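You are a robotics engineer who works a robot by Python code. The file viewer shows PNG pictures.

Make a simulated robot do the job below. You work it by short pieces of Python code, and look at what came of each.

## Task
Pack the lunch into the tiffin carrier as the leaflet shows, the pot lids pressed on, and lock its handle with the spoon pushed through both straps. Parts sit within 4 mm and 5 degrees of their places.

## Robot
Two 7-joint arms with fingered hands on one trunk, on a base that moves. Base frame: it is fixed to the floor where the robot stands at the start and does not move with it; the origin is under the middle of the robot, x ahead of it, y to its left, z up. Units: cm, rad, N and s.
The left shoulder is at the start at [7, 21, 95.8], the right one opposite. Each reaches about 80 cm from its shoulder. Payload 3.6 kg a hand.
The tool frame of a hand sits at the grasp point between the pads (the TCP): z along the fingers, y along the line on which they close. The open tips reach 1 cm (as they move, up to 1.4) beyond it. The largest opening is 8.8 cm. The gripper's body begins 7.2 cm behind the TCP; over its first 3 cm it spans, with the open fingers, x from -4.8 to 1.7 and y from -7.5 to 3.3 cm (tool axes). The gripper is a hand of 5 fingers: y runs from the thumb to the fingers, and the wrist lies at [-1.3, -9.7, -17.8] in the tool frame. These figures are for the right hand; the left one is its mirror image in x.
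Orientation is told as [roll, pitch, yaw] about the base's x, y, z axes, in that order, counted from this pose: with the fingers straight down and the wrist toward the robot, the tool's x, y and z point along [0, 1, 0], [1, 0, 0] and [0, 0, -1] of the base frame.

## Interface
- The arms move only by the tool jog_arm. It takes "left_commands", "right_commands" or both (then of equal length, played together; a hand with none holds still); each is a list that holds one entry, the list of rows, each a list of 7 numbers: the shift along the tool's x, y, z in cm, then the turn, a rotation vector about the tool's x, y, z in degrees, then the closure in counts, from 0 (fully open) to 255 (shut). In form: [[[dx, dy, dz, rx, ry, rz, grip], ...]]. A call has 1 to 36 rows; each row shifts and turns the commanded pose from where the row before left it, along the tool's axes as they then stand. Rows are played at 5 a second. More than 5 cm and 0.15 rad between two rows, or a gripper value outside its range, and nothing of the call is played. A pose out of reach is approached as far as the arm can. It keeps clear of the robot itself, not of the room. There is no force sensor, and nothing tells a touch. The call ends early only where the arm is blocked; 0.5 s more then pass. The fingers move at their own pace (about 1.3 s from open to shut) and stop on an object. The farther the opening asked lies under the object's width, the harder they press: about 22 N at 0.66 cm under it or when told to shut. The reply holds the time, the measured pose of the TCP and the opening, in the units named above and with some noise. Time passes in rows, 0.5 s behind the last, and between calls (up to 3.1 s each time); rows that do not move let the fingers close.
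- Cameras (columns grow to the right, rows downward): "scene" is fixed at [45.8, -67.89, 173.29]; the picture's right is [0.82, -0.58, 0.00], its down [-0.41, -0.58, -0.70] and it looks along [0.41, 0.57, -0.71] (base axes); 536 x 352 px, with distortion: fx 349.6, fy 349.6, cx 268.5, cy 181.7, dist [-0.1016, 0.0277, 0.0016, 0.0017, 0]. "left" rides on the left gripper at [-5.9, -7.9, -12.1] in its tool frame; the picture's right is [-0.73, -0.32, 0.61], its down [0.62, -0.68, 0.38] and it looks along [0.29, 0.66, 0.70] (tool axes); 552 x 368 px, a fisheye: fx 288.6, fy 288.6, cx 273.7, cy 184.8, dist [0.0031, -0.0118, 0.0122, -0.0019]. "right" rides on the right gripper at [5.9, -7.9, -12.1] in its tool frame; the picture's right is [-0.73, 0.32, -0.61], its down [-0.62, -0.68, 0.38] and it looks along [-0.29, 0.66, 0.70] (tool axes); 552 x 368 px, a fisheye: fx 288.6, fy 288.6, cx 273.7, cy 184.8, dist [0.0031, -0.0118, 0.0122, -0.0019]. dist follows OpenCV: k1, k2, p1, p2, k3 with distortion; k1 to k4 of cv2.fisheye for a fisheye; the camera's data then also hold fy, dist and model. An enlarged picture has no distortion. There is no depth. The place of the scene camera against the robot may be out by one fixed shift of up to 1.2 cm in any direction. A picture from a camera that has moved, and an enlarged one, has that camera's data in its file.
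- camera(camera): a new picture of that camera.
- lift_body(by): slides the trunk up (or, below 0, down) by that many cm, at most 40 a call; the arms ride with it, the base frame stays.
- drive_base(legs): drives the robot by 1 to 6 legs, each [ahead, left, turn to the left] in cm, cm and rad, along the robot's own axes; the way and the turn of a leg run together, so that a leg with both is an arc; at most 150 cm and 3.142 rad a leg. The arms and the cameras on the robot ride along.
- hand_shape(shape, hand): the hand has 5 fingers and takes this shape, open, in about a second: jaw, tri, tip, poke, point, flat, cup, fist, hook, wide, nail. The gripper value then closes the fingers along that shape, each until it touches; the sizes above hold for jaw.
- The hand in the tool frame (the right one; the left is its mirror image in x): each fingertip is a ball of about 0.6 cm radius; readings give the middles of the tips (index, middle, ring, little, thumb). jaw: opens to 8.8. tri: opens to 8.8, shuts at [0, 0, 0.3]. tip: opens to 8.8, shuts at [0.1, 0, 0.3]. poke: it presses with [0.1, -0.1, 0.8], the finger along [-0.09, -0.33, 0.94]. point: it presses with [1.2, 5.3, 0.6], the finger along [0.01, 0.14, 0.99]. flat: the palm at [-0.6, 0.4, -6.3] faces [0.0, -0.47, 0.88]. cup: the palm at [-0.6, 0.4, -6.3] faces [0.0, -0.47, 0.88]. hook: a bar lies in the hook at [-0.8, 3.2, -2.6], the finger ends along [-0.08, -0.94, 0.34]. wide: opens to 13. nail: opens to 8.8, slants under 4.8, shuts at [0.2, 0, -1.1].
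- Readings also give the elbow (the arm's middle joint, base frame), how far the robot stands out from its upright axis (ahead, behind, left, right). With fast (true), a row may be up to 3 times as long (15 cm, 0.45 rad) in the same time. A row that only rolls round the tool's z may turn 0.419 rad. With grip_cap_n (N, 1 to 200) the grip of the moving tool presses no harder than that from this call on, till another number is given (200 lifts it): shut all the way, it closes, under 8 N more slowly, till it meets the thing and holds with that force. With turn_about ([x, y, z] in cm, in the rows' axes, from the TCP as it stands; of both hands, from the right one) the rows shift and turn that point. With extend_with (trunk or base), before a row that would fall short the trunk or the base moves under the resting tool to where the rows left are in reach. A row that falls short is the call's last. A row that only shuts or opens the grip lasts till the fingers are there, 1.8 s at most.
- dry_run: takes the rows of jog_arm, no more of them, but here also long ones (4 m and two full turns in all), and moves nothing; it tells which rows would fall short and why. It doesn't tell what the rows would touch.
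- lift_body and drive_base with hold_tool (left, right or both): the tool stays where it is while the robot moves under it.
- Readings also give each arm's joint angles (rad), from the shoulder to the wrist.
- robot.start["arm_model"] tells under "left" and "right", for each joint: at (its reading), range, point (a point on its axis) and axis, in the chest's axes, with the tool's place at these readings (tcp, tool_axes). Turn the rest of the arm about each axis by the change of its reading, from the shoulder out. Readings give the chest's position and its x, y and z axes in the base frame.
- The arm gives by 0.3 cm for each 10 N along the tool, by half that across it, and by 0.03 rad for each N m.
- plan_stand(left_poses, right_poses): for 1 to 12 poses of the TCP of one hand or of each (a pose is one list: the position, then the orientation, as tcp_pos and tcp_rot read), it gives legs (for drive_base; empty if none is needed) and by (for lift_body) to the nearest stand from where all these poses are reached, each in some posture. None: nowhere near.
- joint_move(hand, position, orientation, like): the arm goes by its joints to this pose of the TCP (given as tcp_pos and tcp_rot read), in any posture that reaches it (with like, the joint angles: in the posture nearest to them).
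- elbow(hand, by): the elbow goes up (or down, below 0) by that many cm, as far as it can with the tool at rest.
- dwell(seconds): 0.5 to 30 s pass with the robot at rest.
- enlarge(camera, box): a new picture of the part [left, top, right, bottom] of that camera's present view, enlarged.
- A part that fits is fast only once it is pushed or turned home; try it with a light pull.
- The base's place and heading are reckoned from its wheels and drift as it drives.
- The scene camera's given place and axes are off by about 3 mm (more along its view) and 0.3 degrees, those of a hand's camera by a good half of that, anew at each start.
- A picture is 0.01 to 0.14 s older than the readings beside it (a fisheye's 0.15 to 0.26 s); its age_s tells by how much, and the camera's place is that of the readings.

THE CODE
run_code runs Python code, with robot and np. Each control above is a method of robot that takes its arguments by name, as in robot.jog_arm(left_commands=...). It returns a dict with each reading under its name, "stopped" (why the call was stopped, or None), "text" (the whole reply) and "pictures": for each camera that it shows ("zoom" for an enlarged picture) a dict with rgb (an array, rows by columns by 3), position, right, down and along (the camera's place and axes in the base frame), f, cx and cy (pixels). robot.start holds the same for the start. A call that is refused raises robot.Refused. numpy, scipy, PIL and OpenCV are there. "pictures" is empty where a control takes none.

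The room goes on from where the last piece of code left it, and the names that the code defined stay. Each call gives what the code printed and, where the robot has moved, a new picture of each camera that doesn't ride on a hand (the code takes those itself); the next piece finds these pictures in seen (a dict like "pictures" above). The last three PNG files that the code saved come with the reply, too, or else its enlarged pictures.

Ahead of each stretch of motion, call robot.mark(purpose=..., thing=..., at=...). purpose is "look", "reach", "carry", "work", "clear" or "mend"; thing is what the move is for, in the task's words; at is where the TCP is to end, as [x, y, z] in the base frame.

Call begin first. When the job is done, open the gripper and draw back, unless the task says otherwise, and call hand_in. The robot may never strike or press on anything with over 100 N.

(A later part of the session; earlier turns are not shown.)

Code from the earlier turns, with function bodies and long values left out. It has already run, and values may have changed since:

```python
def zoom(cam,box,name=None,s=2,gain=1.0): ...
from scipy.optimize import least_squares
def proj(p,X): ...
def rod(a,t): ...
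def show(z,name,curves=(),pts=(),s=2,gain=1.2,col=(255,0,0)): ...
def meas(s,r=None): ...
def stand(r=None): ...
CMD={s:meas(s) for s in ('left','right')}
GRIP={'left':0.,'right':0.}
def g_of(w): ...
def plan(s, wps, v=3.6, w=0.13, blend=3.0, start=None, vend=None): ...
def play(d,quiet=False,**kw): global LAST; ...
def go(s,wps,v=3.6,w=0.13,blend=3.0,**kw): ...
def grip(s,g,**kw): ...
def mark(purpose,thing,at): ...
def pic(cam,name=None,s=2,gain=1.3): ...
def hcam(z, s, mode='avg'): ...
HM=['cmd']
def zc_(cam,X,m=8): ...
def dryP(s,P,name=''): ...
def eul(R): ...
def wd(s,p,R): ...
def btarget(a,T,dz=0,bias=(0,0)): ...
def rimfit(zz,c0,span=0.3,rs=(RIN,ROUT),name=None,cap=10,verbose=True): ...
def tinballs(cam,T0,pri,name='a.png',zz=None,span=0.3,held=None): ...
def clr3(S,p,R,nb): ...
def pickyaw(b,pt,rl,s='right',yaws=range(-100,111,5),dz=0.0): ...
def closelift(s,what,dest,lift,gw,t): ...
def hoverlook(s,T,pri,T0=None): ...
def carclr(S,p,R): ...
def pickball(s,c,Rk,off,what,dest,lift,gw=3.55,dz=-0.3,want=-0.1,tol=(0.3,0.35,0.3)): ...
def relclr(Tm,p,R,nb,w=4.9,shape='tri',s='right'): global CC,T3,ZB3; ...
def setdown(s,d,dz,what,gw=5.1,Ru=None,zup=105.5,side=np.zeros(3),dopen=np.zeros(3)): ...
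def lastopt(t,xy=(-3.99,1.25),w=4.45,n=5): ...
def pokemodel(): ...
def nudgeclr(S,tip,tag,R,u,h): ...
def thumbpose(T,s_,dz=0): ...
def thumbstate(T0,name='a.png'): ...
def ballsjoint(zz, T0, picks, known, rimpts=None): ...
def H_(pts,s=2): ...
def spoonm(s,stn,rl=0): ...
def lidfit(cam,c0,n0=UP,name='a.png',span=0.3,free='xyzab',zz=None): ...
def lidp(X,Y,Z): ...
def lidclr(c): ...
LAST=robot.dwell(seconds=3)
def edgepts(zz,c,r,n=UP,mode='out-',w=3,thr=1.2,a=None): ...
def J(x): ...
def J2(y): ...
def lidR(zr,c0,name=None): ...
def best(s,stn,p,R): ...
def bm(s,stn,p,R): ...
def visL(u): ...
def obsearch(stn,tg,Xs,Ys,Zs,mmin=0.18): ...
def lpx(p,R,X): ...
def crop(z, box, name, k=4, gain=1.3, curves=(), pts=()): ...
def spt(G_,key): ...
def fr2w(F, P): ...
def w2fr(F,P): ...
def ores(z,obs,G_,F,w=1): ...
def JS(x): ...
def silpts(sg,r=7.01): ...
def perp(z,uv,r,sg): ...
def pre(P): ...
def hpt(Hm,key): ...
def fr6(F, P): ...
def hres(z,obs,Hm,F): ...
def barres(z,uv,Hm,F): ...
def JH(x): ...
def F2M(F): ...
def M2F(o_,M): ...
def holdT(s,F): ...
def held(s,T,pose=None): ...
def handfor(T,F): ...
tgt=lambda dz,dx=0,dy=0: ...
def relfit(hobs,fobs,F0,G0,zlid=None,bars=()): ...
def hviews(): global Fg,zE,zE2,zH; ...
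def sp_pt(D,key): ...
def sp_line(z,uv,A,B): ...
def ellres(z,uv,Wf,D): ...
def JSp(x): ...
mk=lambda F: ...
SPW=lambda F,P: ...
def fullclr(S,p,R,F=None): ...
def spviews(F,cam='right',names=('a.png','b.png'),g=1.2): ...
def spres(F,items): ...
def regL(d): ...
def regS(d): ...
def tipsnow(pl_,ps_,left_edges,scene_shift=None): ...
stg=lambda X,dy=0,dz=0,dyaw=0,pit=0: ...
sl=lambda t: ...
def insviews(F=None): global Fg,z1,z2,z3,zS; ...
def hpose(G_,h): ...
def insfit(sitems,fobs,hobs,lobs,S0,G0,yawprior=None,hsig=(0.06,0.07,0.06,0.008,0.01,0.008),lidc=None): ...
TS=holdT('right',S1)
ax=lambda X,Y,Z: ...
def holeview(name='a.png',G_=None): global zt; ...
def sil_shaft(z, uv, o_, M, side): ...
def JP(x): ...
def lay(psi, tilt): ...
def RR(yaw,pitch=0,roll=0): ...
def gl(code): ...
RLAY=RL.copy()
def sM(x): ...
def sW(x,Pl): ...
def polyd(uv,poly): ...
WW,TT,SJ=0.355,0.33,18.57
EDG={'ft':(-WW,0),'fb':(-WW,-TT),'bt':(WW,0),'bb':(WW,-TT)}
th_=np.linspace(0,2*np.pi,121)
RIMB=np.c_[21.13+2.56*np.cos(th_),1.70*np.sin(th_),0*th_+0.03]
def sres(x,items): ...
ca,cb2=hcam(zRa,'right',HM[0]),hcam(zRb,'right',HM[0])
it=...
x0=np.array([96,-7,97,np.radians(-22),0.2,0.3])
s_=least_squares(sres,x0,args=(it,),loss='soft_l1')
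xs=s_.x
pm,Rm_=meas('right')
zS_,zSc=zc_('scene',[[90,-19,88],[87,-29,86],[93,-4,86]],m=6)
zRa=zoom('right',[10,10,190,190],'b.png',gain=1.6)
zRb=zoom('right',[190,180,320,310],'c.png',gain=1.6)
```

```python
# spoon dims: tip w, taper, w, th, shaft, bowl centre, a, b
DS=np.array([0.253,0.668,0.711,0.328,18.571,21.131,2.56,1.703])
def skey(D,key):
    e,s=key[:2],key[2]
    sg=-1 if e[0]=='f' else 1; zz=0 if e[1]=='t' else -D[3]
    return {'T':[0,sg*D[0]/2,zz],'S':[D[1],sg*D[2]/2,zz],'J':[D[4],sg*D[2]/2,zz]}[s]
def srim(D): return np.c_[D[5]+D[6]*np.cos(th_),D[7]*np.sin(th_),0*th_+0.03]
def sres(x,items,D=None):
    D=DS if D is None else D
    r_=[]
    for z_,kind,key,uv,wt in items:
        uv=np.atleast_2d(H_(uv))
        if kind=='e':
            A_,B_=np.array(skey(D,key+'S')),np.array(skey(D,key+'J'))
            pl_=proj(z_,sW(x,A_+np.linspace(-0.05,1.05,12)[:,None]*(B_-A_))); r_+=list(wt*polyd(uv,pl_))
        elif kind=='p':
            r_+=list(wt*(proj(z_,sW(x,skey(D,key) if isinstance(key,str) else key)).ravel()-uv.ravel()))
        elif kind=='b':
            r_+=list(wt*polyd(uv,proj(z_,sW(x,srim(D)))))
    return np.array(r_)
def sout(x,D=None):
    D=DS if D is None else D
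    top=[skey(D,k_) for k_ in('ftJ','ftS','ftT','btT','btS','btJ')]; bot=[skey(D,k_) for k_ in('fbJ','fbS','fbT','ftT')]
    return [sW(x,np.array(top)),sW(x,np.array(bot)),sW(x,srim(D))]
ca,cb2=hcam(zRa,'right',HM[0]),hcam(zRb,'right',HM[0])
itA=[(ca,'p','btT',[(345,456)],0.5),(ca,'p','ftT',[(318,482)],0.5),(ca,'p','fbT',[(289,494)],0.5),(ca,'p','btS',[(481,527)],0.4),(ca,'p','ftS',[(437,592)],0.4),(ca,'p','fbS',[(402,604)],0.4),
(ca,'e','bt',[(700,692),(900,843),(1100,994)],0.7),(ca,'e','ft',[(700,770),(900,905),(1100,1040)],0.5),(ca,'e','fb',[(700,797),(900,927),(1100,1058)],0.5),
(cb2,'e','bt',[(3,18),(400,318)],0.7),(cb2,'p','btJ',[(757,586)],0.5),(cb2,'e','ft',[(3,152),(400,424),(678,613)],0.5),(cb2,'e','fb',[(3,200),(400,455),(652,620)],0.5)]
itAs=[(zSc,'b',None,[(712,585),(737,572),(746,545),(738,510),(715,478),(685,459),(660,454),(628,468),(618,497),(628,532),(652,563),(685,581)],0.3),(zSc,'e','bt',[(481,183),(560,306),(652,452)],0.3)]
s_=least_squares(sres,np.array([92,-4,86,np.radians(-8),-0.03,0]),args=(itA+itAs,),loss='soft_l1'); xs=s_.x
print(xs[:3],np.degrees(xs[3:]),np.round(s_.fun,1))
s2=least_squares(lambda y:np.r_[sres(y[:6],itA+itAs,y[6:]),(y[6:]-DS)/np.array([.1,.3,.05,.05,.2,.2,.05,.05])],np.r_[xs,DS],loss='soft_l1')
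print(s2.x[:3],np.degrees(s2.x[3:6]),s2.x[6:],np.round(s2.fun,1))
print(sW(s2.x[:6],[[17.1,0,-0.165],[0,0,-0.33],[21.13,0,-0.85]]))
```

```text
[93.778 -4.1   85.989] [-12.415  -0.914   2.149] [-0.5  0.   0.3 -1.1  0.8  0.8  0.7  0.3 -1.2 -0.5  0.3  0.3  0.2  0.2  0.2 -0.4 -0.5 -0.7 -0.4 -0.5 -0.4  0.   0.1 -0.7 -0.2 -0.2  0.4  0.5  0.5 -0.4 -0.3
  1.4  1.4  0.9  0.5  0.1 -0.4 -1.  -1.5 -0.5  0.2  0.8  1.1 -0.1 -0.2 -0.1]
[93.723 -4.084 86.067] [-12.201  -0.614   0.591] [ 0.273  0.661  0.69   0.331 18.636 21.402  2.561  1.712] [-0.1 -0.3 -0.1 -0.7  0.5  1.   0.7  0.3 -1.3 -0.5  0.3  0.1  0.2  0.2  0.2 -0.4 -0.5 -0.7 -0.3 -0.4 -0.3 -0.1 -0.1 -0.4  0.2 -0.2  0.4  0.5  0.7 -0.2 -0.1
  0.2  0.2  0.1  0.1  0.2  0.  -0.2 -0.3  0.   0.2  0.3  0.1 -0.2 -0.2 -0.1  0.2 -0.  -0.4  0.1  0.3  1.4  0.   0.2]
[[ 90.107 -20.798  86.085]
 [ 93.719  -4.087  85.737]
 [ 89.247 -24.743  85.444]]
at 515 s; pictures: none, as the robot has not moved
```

```python
print(TS)
xs=s2.x[:6].copy()
GS_=17.2
Rg=RR(np.degrees(xs[3])-3.3,0,0)
Rg=Rg@rod(np.array([0,1.,0]),np.radians(2.0))
for nm,t_ in dict(i=[0.7,0.95,0.40],m=[-0.7,0.87,0.30],t=[0.04,-0.95,0.26]).items(): print(nm,np.round(Rg@t_,3))
pg=sW(xs,[GS_,0,-0.165])[0]; pg[2]=85.6+0.6+0.36
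print(pg,bm('right',stand(),pg,Rg),wd('right',pg,Rg))
P=plan('right',[(pg+[0,0,0.9],Rg,g_of(2.8))],v=1.5,w=0.11)
for p_,R_,g_ in P:
    print(np.round(p_,2),[np.round((p_+R_@np.array(t_))[2]-0.6-85.6,2) for t_ in([0.71,2.25,0.42],[-0.71,2.16,0.31],[0.04,-2.21,0.26])])
dryP('right',P,'regrasp')
```

```text
(array([14.725, -0.914,  0.086]), array([[-0.998,  0.069,  0.001],
       [ 0.069,  0.994,  0.081],
       [ 0.005,  0.081, -0.997]]))
i [ 1.106  0.434 -0.375]
m [ 0.654 -0.897 -0.324]
t [-0.902  0.301 -0.258]
[ 90.086 -20.896  86.56 ] 0.5378393340390146 58.686999834687796
[ 90.67 -17.54  87.19] [np.float64(0.66), np.float64(1.36), np.float64(0.39)]
[ 90.57 -18.14  87.23] [np.float64(0.67), np.float64(1.27), np.float64(0.51)]
[ 90.46 -18.73  87.28] [np.float64(0.68), np.float64(1.18), np.float64(0.63)]
[ 90.36 -19.33  87.33] [np.float64(0.71), np.float64(1.09), np.float64(0.74)]
[ 90.25 -19.93  87.38] [np.float64(0.76), np.float64(1.02), np.float64(0.85)]
[ 90.15 -20.53  87.43] [np.float64(0.82), np.float64(0.96), np.float64(0.94)]
[ 90.09 -20.9   87.46] [np.float64(0.87), np.float64(0.93), np.float64(1.0)]
dry regrasp every row is in reach
at 515 s; pictures: scene
```

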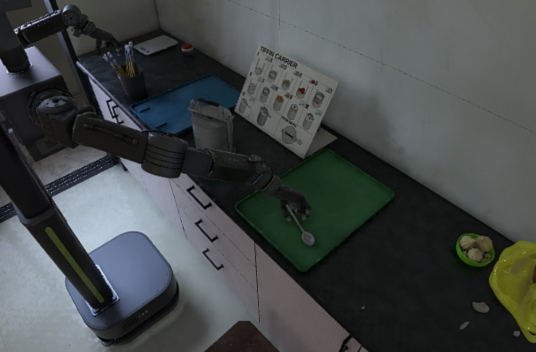

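```python
mark('mend','spoon',pg)
go('right',[(pg+[0,0,0.9],Rg,GRIP['right'])],v=1.5,w=0.11)
print(LAST['right_fingertips'])
def sviews(x,cam='right',g=1.5):
    za,ca_=zc_(cam,sW(x,[[-0.5,0,0],[4,0,0]]),m=10)
    zb,cb_=zc_(cam,sW(x,[[12,0,0],[21,0,0],[17,2.5,1],[17,-2.5,1]]),m=6)
    show(ca_,'b.png',curves=[],gain=g); show(cb_,'c.png',curves=[],gain=g)
    return ca_,cb_
cA,cB=sviews(xs)
for k_ in ('btT','ftT','fbT','btS','ftS','fbS'): print(k_,np.round(2*proj(cA,sW(xs,skey(s2.x[6:],k_))).ravel()+0.5))
for k_ in ('btJ','ftJ'): print(k_,np.round(2*proj(cB,sW(xs,skey(s2.x[6:],k_))).ravel()+0.5))
zS_,zSc2=zc_('scene',[[90,-19,88],[87,-29,86],[93,-4,86]],m=6)
show(zS_,'a.png',gain=1.5)
```

```text
t 517.3 stopped None chest [34.39, 42.26, 121.8]
  right [90.02, -20.94, 87.51] [2.1, 0.1, -15.8] w 3.12 q [1.2, 1.23, -1.77, 0.67, 2.3, -0.54, -0.49] elb [58.14, -4.17, 116.61]
  lag [-0.07 -0.04  0.05] [ 0.09  0.09 -0.26]
[[0.71, 2.25, 0.42], [-0.71, 2.16, 0.31], [-2.1, -0.59, -4.67], [-2.99, -0.69, -5.17], [0.04, -2.21, 0.26]]
btT [357. 401.]
ftT [310. 416.]
fbT [326. 457.]
btS [505. 463.]
ftS [393. 503.]
fbS [408. 542.]
btJ [846. 648.]
ftJ [821. 725.]
at 517 s; pictures: scene, b.png, c.png, a.png
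```

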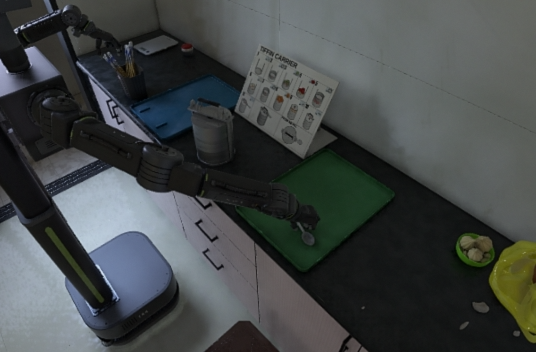

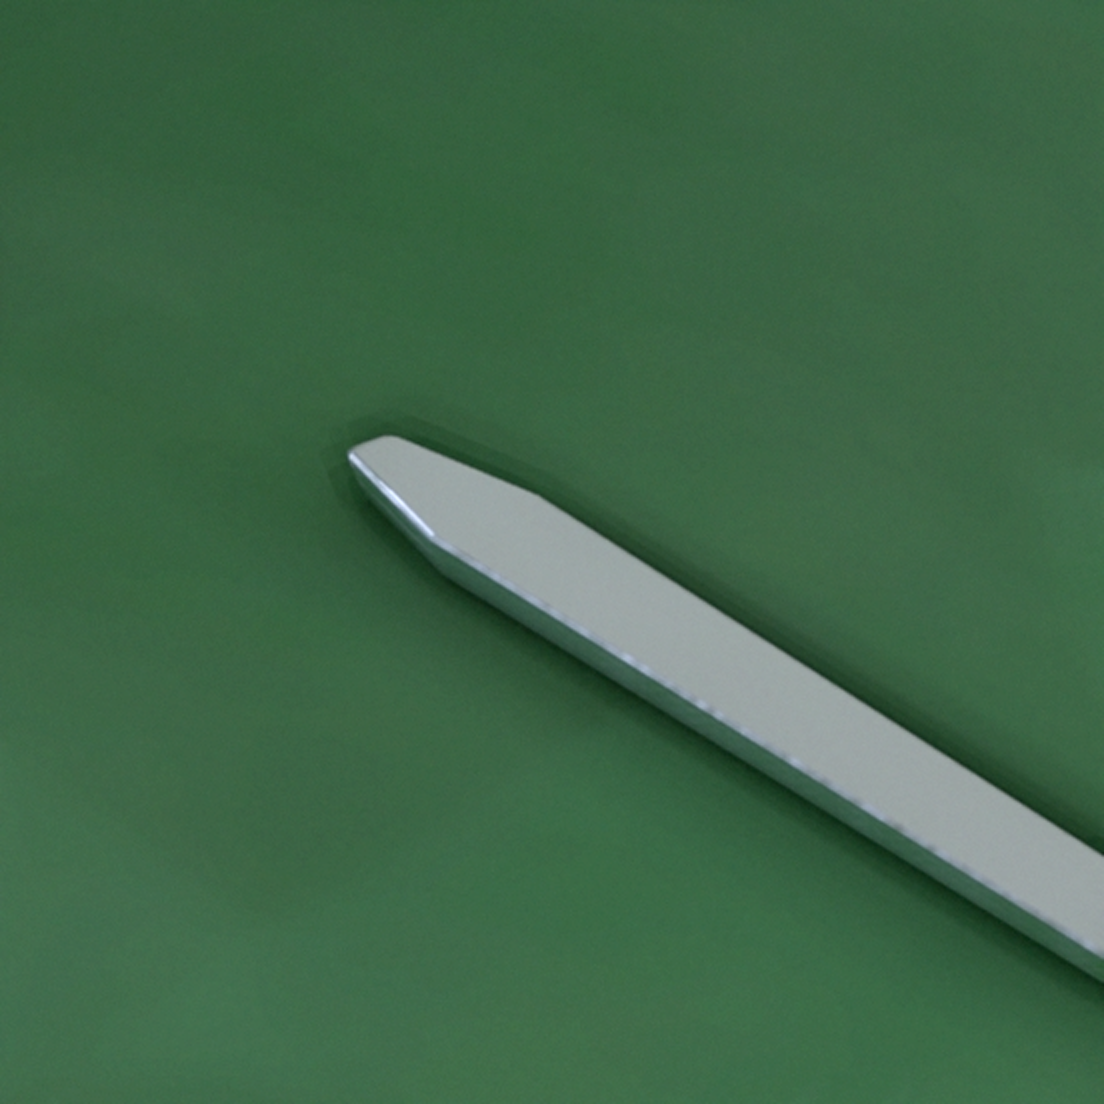

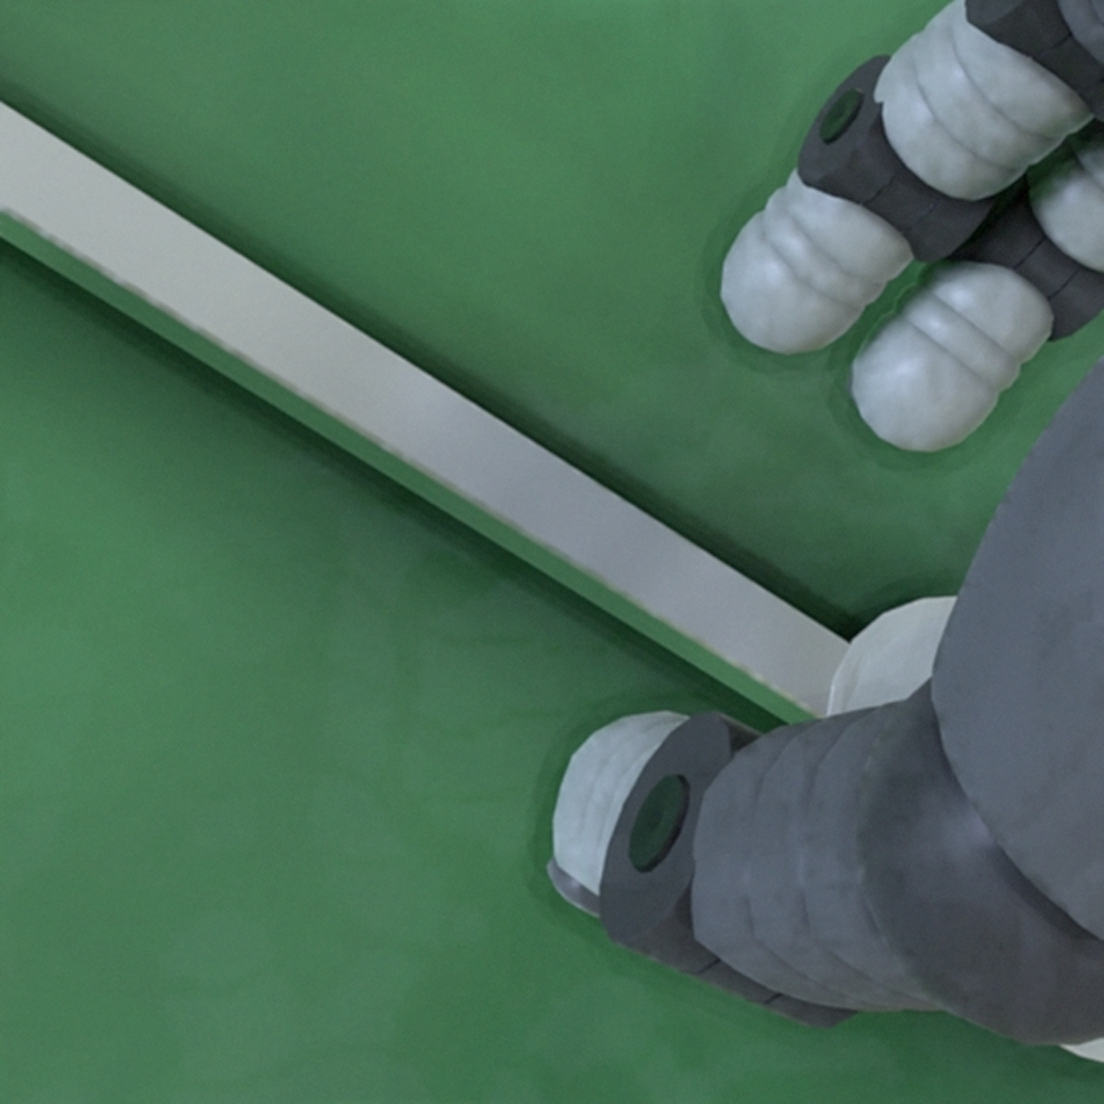

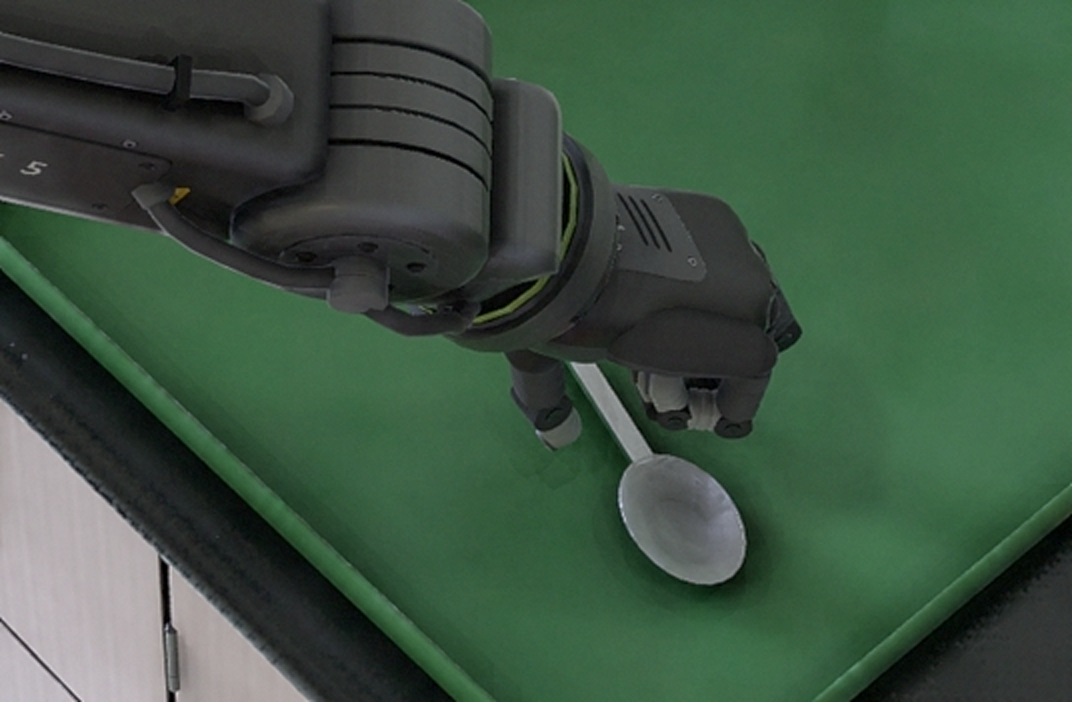

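```python
itB=[(cA,'p','btT',[(392,434)],0.4),(cA,'p','ftT',[(346,451)],0.4),(cA,'p','fbT',[(362,486)],0.1),(cA,'p','btS',[(541,496)],0.3),(cA,'p','ftS',[(435,541)],0.3),(cA,'p','fbS',[(444,576)],0.3),
(cA,'e','bt',[(700,598),(900,726),(1100,854)],0.7),(cA,'e','ft',[(700,706),(900,832),(1100,955)],0.4),(cA,'e','fb',[(700,733),(900,857),(1100,981)],0.5),
(cB,'e','bt',[(2,102),(400,357)],0.7),(cB,'p','btJ',[(849,642)],0.5),(cB,'e','ft',[(2,210),(400,458),(815,714)],0.5),(cB,'e','fb',[(2,236),(400,483),(785,722)],0.5),
(cB,'b',None,[(829,710),(836,675),(860,630),(890,607),(925,597),(955,596),(1080,1053),(1102,1061)],0.3)]
# allow each view a small pose error
def ff(y):
    x=y[:6];D=y[6:14];dB=y[14:17];dS=y[17:20]
    return np.r_[sres(x+np.r_[dB,0,0,0],itA,D),sres(x,itB,D),sres(x+np.r_[dS,0,0,0],itAs,D),(D-DS)/np.array([.1,.3,.08,.08,.5,.5,.1,.1]),dB/0.08,dS/0.25]
s3=least_squares(ff,np.r_[xs,s2.x[6:],np.zeros(6)],loss='soft_l1')
print(s3.x[:3],np.degrees(s3.x[3:6]),s3.x[6:14],s3.x[14:],np.round(s3.fun,1))
Cv=np.linalg.inv(s3.jac.T@s3.jac); print(np.sqrt(np.diag(Cv))[:14])
x3=s3.x[:6];D3=s3.x[6:14]
print(sW(x3,[[17.2,0,-0.165],[0,0,-D3[3]],[21.13,0,-0.85]]))
pm,Rm_=meas('right');print('tcp in spoon',(pm-x3[:3])@sM(x3))
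s4=least_squares(lambda x:sres(x,itB),xs,loss='soft_l1');print(s4.x[:3],np.degrees(s4.x[3:]),(pm-s4.x[:3])@sM(s4.x))
```

```text
[93.784 -4.174 85.834] [-11.969  -0.632   0.3  ] [ 0.269  0.67   0.696  0.34  18.7   21.164  2.537  1.705] [-0.062  0.085  0.194 -0.046 -0.039 -0.031] [-0.7  0.5 -0.5 -0.  -0.1  1.8  0.7  0.9 -1.4  0.2  0.1  0.9 -0.3  0.   0.3 -0.9 -0.8 -0.6 -0.8 -0.6 -0.3  0.3  1.  -0.5 -1.3 -0.   1.1  1.6  0.8  0.5  0.9
  0.2 -0.   0.5 -0.4  0.1  0.2 -0.2 -0.3 -0.6 -0.8  0.2 -0.3  0.4  0.3  0.3  0.5  0.7  0.4  0.3  0.3  0.3 -0.6 -0.6 -0.1  1.2  0.1 -0.  -0.7 -0.4 -0.3 -0.2
 -0.6 -0.5  0.2  0.5  0.3  0.1 -0.4 -0.3  0.2  0.1 -0.   0.1  0.2  0.1  0.   0.   0.3  0.3  0.4  0.2 -0.3 -0.3 -0.   0.2  0.  -0.2  0.1  0.3  0.1 -0.2  0.
 -0.8  1.1  2.4 -0.2 -0.2 -0.1]
[0.096 0.088 0.135 0.004 0.007 0.04  0.03  0.02  0.02  0.027 0.162 0.166 0.072 0.042]
[[ 90.216 -21.     85.859]
 [ 93.781  -4.177  85.494]
 [ 89.396 -24.851  85.217]]
tcp in spoon [17.2   -0.213  1.485]
[93.68  -4.257 85.952] [-11.592  -0.182   0.113] [17.083 -0.236  1.503]
at 517 s; pictures: none, as the robot has not moved
```

```python
DS=np.array([0.27,0.67,0.70,0.335,18.65,21.16,2.54,1.705])
xs=x3.copy()
pc,Rc=CMD['right']
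tgt=pc+sM(xs)@np.array([0.03,0.13,0]); tgt[2]=86.33
mark('mend','spoon',tgt)
go('right',[(tgt,Rc,GRIP['right'])],v=0.5,w=0.05)
print(LAST['right_fingertips'])
cA2,cB2=sviews(xs)
zS_,zSc2=zc_('scene',[[90,-19,88],[87,-27,86],[91,-15,86]],m=4)
show(zS_,'a.png',gain=1.5)
```

```text
t 518.2 stopped None chest [34.39, 42.27, 121.81]
  right [90.18, -21.15, 86.34] [1.9, 0.2, -15.8] w 3.16 q [1.14, 1.19, -1.73, 0.59, 2.36, -0.55, -0.56] elb [58.93, -3.88, 115.63]
  lag [-0.03 -0.2   0.01] [-0.    0.18 -0.26]
[[0.71, 2.25, 0.42], [-0.71, 2.16, 0.31], [-2.1, -0.59, -4.67], [-2.99, -0.69, -5.17], [0.04, -2.21, 0.26]]
at 518 s; pictures: scene, b.png, c.png, a.png
```

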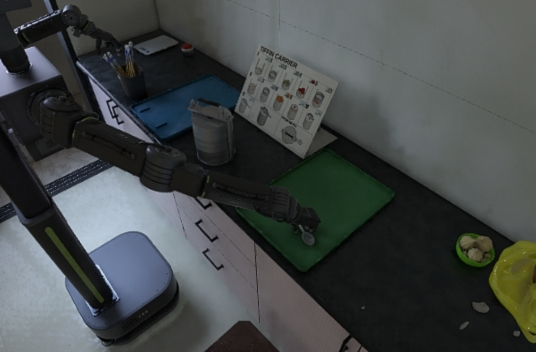

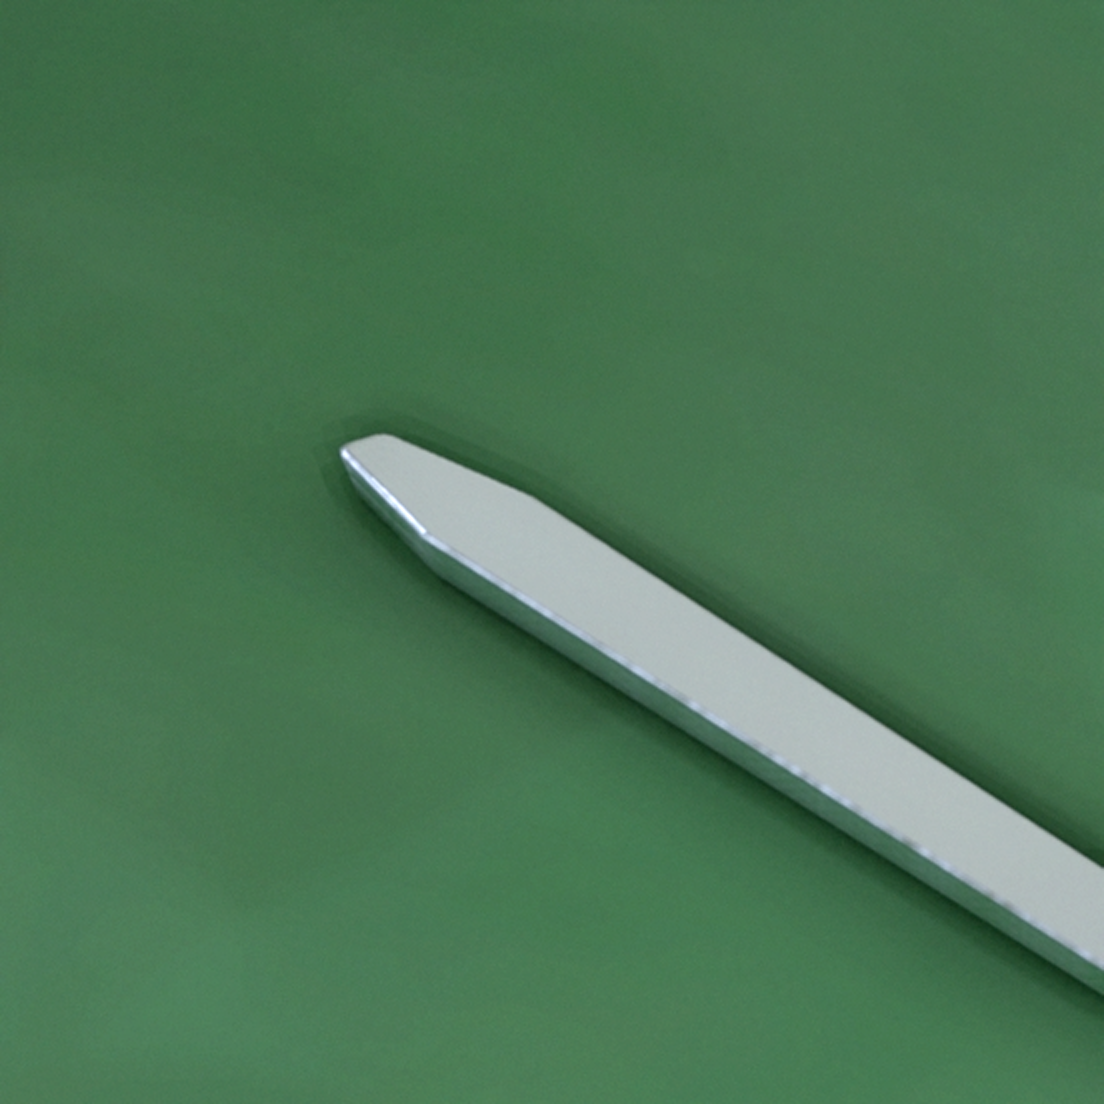

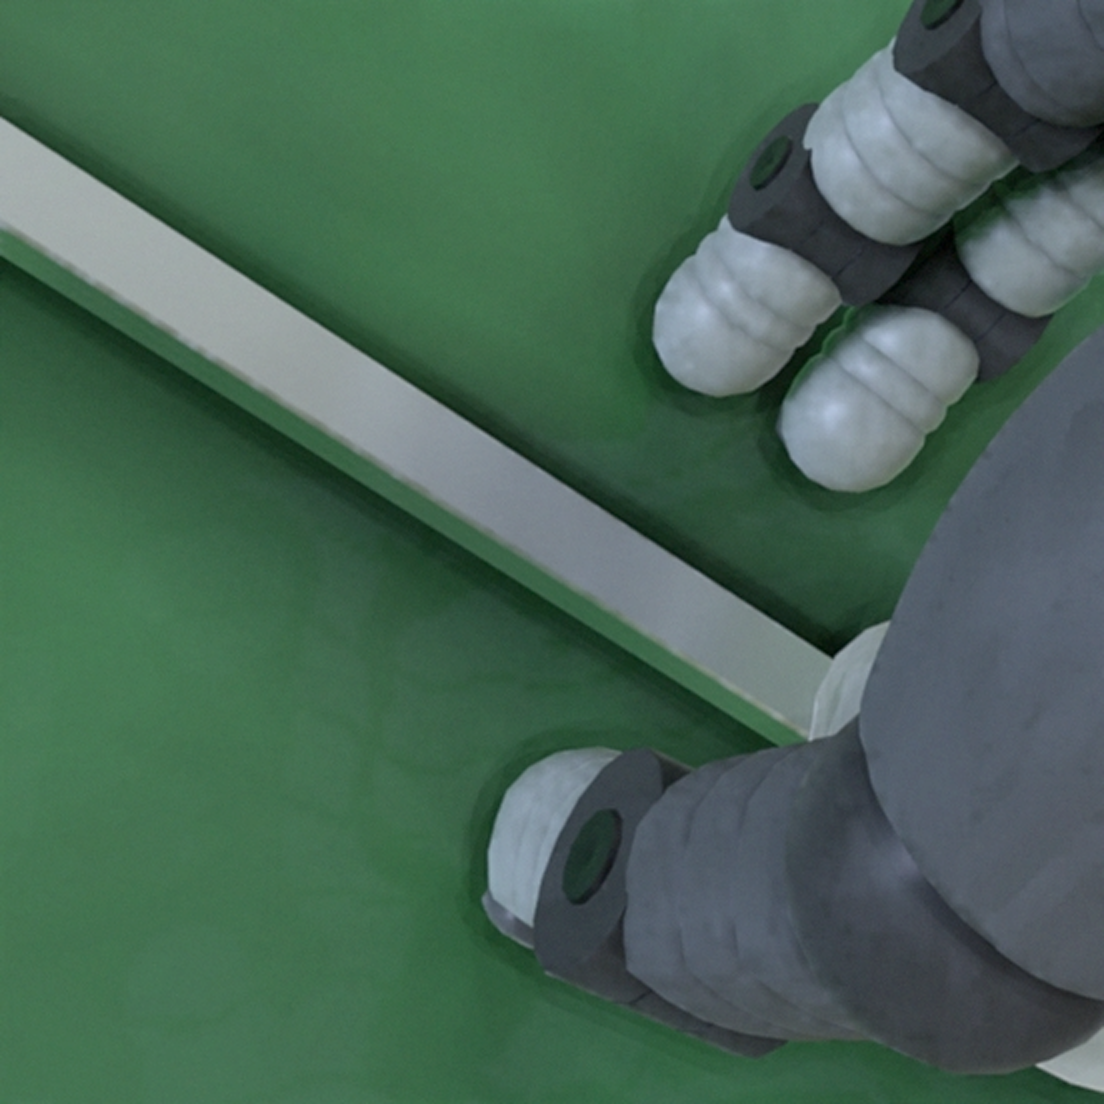

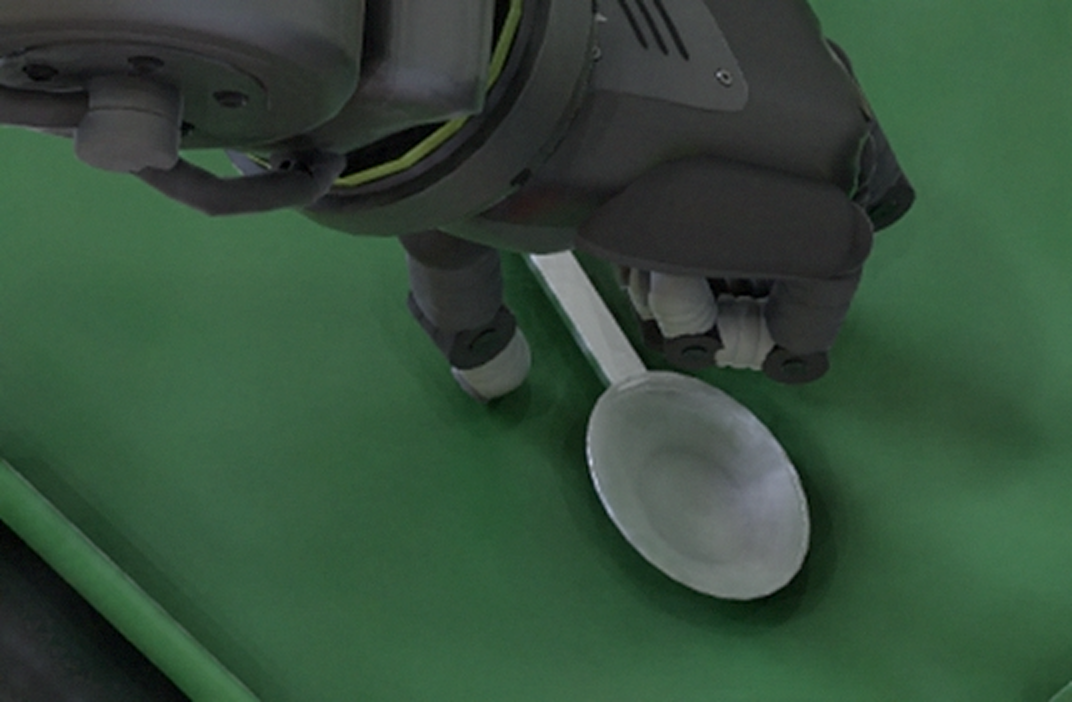

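```python
itC=[(cA2,'p','btT',[(386,433)],0.4),(cA2,'p','ftT',[(339,449)],0.4),(cA2,'p','btS',[(535,497)],0.3),(cA2,'p','ftS',[(426,538)],0.3),(cA2,'p','fbS',[(438,576)],0.3),
(cA2,'e','bt',[(700,604),(900,737),(1100,867)],0.7),(cA2,'e','ft',[(700,710),(900,838),(1100,965)],0.4),(cA2,'e','fb',[(700,741),(900,867),(1100,994)],0.5),
(cB2,'e','bt',[(2,118),(400,376)],0.7),(cB2,'p','btJ',[(833,657)],0.5),(cB2,'e','ft',[(2,226),(400,479),(800,734)],0.5),(cB2,'e','fb',[(2,256),(400,507),(775,744)],0.5),
(cB2,'b',None,[(810,738),(817,692),(845,645),(870,627),(888,621),(1040,1069),(1100,1092)],0.3)]
def ff(y):
    x=y[:6];D=y[6:14];dA=y[14:17];dS=y[17:20];dB=y[20:23]
    return np.r_[sres(x+np.r_[dA,0,0,0],itA,D),sres(x+np.r_[dB,0,0,0],itB,D),sres(x,itC,D),sres(x+np.r_[dS,0,0,0],itAs,D),(D-DS)/np.array([.1,.3,.08,.08,.5,.5,.1,.1]),dA/0.1,dS/0.25,dB/0.05]
s3=least_squares(ff,np.r_[xs,DS,np.zeros(9)],loss='soft_l1')
print(s3.x[:3],np.degrees(s3.x[3:6]),s3.x[6:14],s3.x[14:],np.abs(s3.fun).max())
x3=s3.x[:6];D3=s3.x[6:14]
print(sW(x3,[[17.2,0,-0.165],[0,0,-D3[3]],[21.13,0,-0.85]]))
pm,Rm_=meas('right');print('tcp in spoon',(pm-x3[:3])@sM(x3))
for t_ in LAST['right_fingertips']: print(np.round((pm+Rm_@t_-x3[:3])@sM(x3),2), np.round((pm+Rm_@t_)[2],2))
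# where the finger balls are seen against their readings
for t_ in (0,1,4): print(np.round(2*proj(cB2,pm+Rm_@LAST['right_fingertips'][t_])).ravel(), 2*cB2['f']*0.6/np.linalg.norm(pm+Rm_@LAST['right_fingertips'][t_]-cB2['position']))
```

```text
[93.857 -4.181 85.566] [-12.062  -0.759   0.019] [ 0.274  0.674  0.699  0.342 18.678 21.155  2.535  1.71 ] [-0.113  0.085  0.43  -0.006  0.024  0.021 -0.051  0.019  0.239] 4.771480352981887
[[ 90.263 -21.002  85.628]
 [ 93.856  -4.185  85.224]
 [ 89.44  -24.853  84.996]]
tcp in spoon [17.372 -0.05   0.544]
[16.79  2.24  0.15] 85.94
[18.2   2.06  0.19] 86.0
[19.65 -0.77  5.11] 90.94
[20.55 -0.93  5.57] 91.41
[17.18 -2.25  0.29] 86.09
[729. 342.] 73.19996068295362
[858. 449.] 71.73743608247092
[588. 866.] 83.4832276122842
at 518 s; pictures: none, as the robot has not moved
```

```python
for nm,it_ in (('A',itA),('B',itB),('C',itC)):
    s_=least_squares(lambda x:np.r_[sres(x,it_,D3),x[5]/0.02],xs,loss='soft_l1')
    print(nm,np.round(s_.x[:3],2),np.round(np.degrees(s_.x[3:]),2),np.round(sW(s_.x,[17.2,0,-0.165]),2),'cam',np.round(it_[0][0]['position'],2),np.round(it_[-1][0]['position'],2),np.round(it_[0][0]['along'],3),round(float(np.abs(s_.fun).max()),2))
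print({k_:v_ for k_,v_ in cB2.items() if k_!='rgb'})
print({k_:v_ for k_,v_ in cB.items() if k_!='rgb'})
zz_,cc_=zc_('right',sW(xs,[[12,0,0],[21,0,0],[17,2.5,1],[17,-2.5,1]]),m=6)
print({k_:v_ for k_,v_ in zz_.items() if k_!='rgb'})
print(HM[0], pm+Rm_@[5.9,-7.9,-12.1])
```

```text
A [93.83 -4.12 85.91] [-12.51  -1.06   0.2 ] [[ 90.11 -20.91  86.06]] cam [88.6  -2.53 93.4 ] [88.6  -2.53 93.4 ] [ 0.309 -0.893 -0.328] 1.4
B [93.74 -4.2  85.87] [-11.71  -0.38  -0.14] [[ 90.25 -21.05  85.82]] cam [ 83.7  -13.46 100.11] [ 83.7  -13.46 100.11] [ 0.561 -0.435 -0.704] 0.58
C [93.91 -4.14 85.5 ] [-12.31  -1.16  -0.13] [[ 90.24 -20.95  85.68]] cam [ 83.83 -13.52  98.98] [ 83.83 -13.52  98.98] [ 0.561 -0.435 -0.704] 0.64
{'position': array([ 83.826, -13.519,  98.978]), 'right': array([ 0.111, -0.803,  0.585]), 'down': array([-0.82 , -0.407, -0.402]), 'along': array([ 0.561, -0.435, -0.704]), 'f': 1061.7, 'cx': 401.1, 'cy': 99.3, 'age_s': 0.218}
{'position': array([ 83.704, -13.462, 100.108]), 'right': array([ 0.112, -0.803,  0.585]), 'down': array([-0.82 , -0.407, -0.402]), 'along': array([ 0.561, -0.435, -0.704]), 'f': 1083.3, 'cx': 437.1, 'cy': 76.4, 'age_s': 0.215}
{'position': array([ 84.25, -13.99,  98.64]), 'right': array([ 0.109, -0.806,  0.582]), 'down': array([-0.822, -0.402, -0.403]), 'along': array([ 0.559, -0.434, -0.707]), 'f': 1061.7, 'cx': 401.1, 'cy': 99.3, 'age_s': 0.218}
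cmd [ 84.102 -13.736  98.657]
at 518 s; pictures: 1596_zoom.png
```

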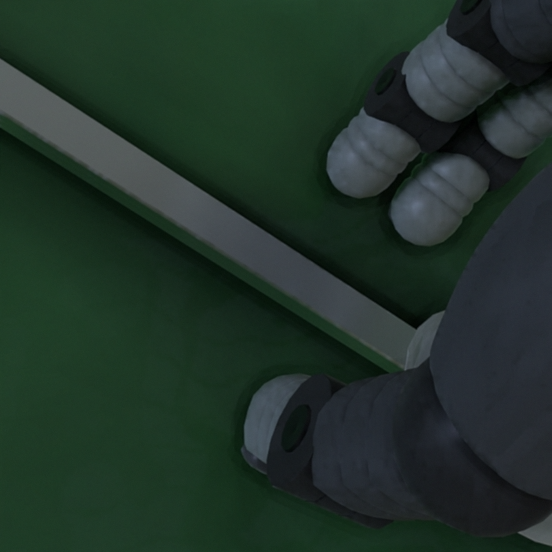

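```python
pc,Rc=CMD['right']
tgt=pc.copy(); tgt[2]=86.05; tgt+=sM(xs)@np.array([-0.08,0,0])
mark('mend','spoon',tgt)
go('right',[(tgt,Rc,GRIP['right'])],v=0.5,w=0.05)
print(LAST['right_fingertips'])
cA3,cB3=sviews(xs)
zS_,zSc2=zc_('scene',[[90,-19,88],[88,-25,86],[91,-17,86]],m=3)
show(zS_,'a.png',gain=1.7)
```

```text
t 518.7 stopped None chest [34.45, 42.32, 121.91]
  right [90.14, -21.11, 86.3] [1.8, -0.2, -15.8] w 3.23 q [1.13, 1.18, -1.72, 0.59, 2.37, -0.54, -0.56] elb [58.83, -3.74, 115.66]
  lag [-0.08 -0.24  0.25] [-0.26 -0.11 -0.26]
[[0.71, 2.25, 0.42], [-0.71, 2.16, 0.31], [-2.1, -0.59, -4.67], [-2.99, -0.69, -5.17], [0.04, -2.21, 0.26]]
at 519 s; pictures: scene, b.png, c.png, a.png
```

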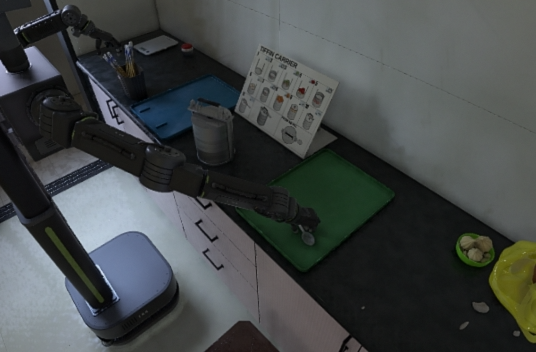

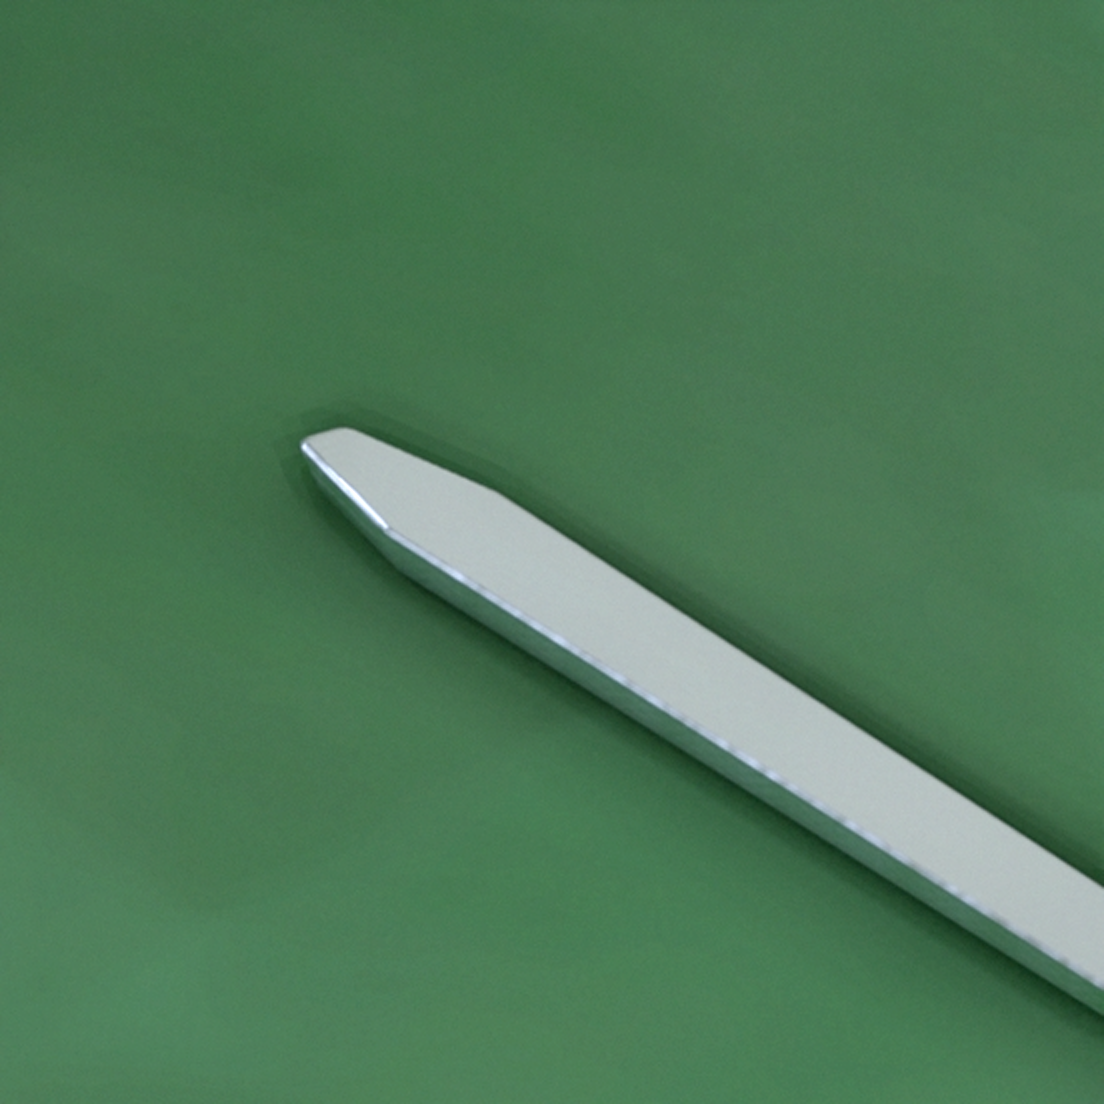

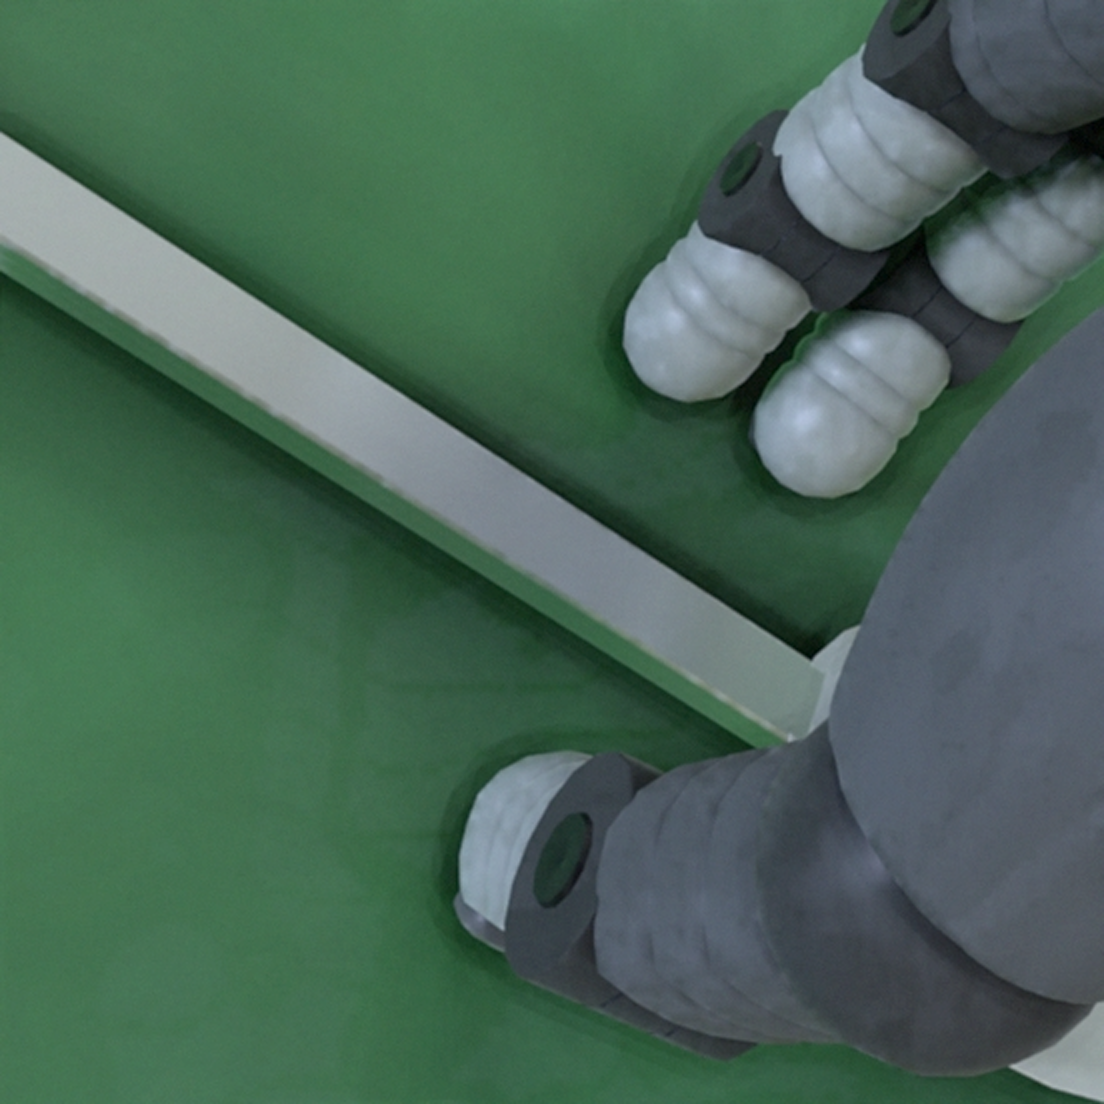

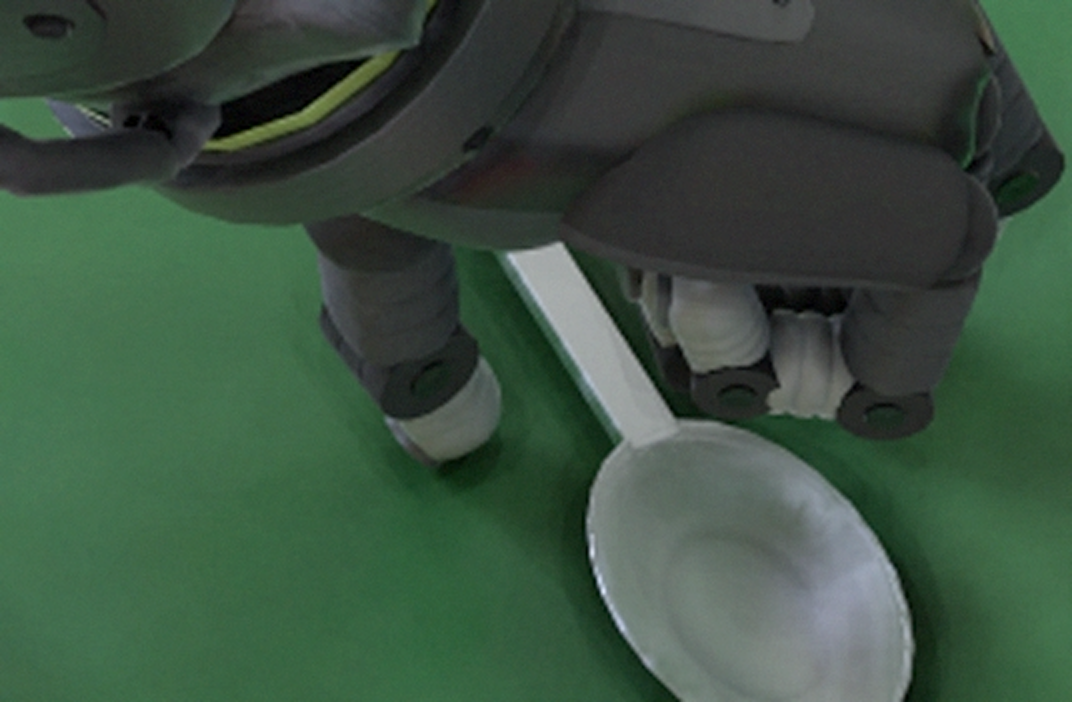

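```python
pc,Rc=CMD['right']
tgt=pc.copy(); tgt[2]=86.32
mark('mend','spoon',tgt)
play({'right':[(tgt,Rc,GRIP['right']),(tgt,Rc,255)]},grip_cap_n=7)
print(LAST['right_fingertips'],LAST['right_grip_width'])
cA3,cB3=sviews(xs)
zS_,zSc2=zc_('scene',[[90,-19,88],[88,-25,86],[91,-17,86]],m=3)
show(zS_,'a.png',gain=1.7)
```

```text
t 519.6 stopped None chest [34.4, 42.31, 121.89]
  right [90.23, -21.17, 86.46] [1.8, -0.1, -15.7] w 1.69 q [1.14, 1.2, -1.73, 0.61, 2.35, -0.54, -0.54] elb [58.7, -3.7, 115.73]
  lag [ 0.01 -0.3   0.14] [-0.23  0.01 -0.2 ]
[[0.68, 1.31, 0.35], [-0.74, 1.69, 0.32], [-2.1, -0.59, -4.67], [-2.99, -0.69, -5.17], [-0.04, -1.49, 0.21]] 1.69
at 520 s; pictures: scene, b.png, c.png, a.png
```

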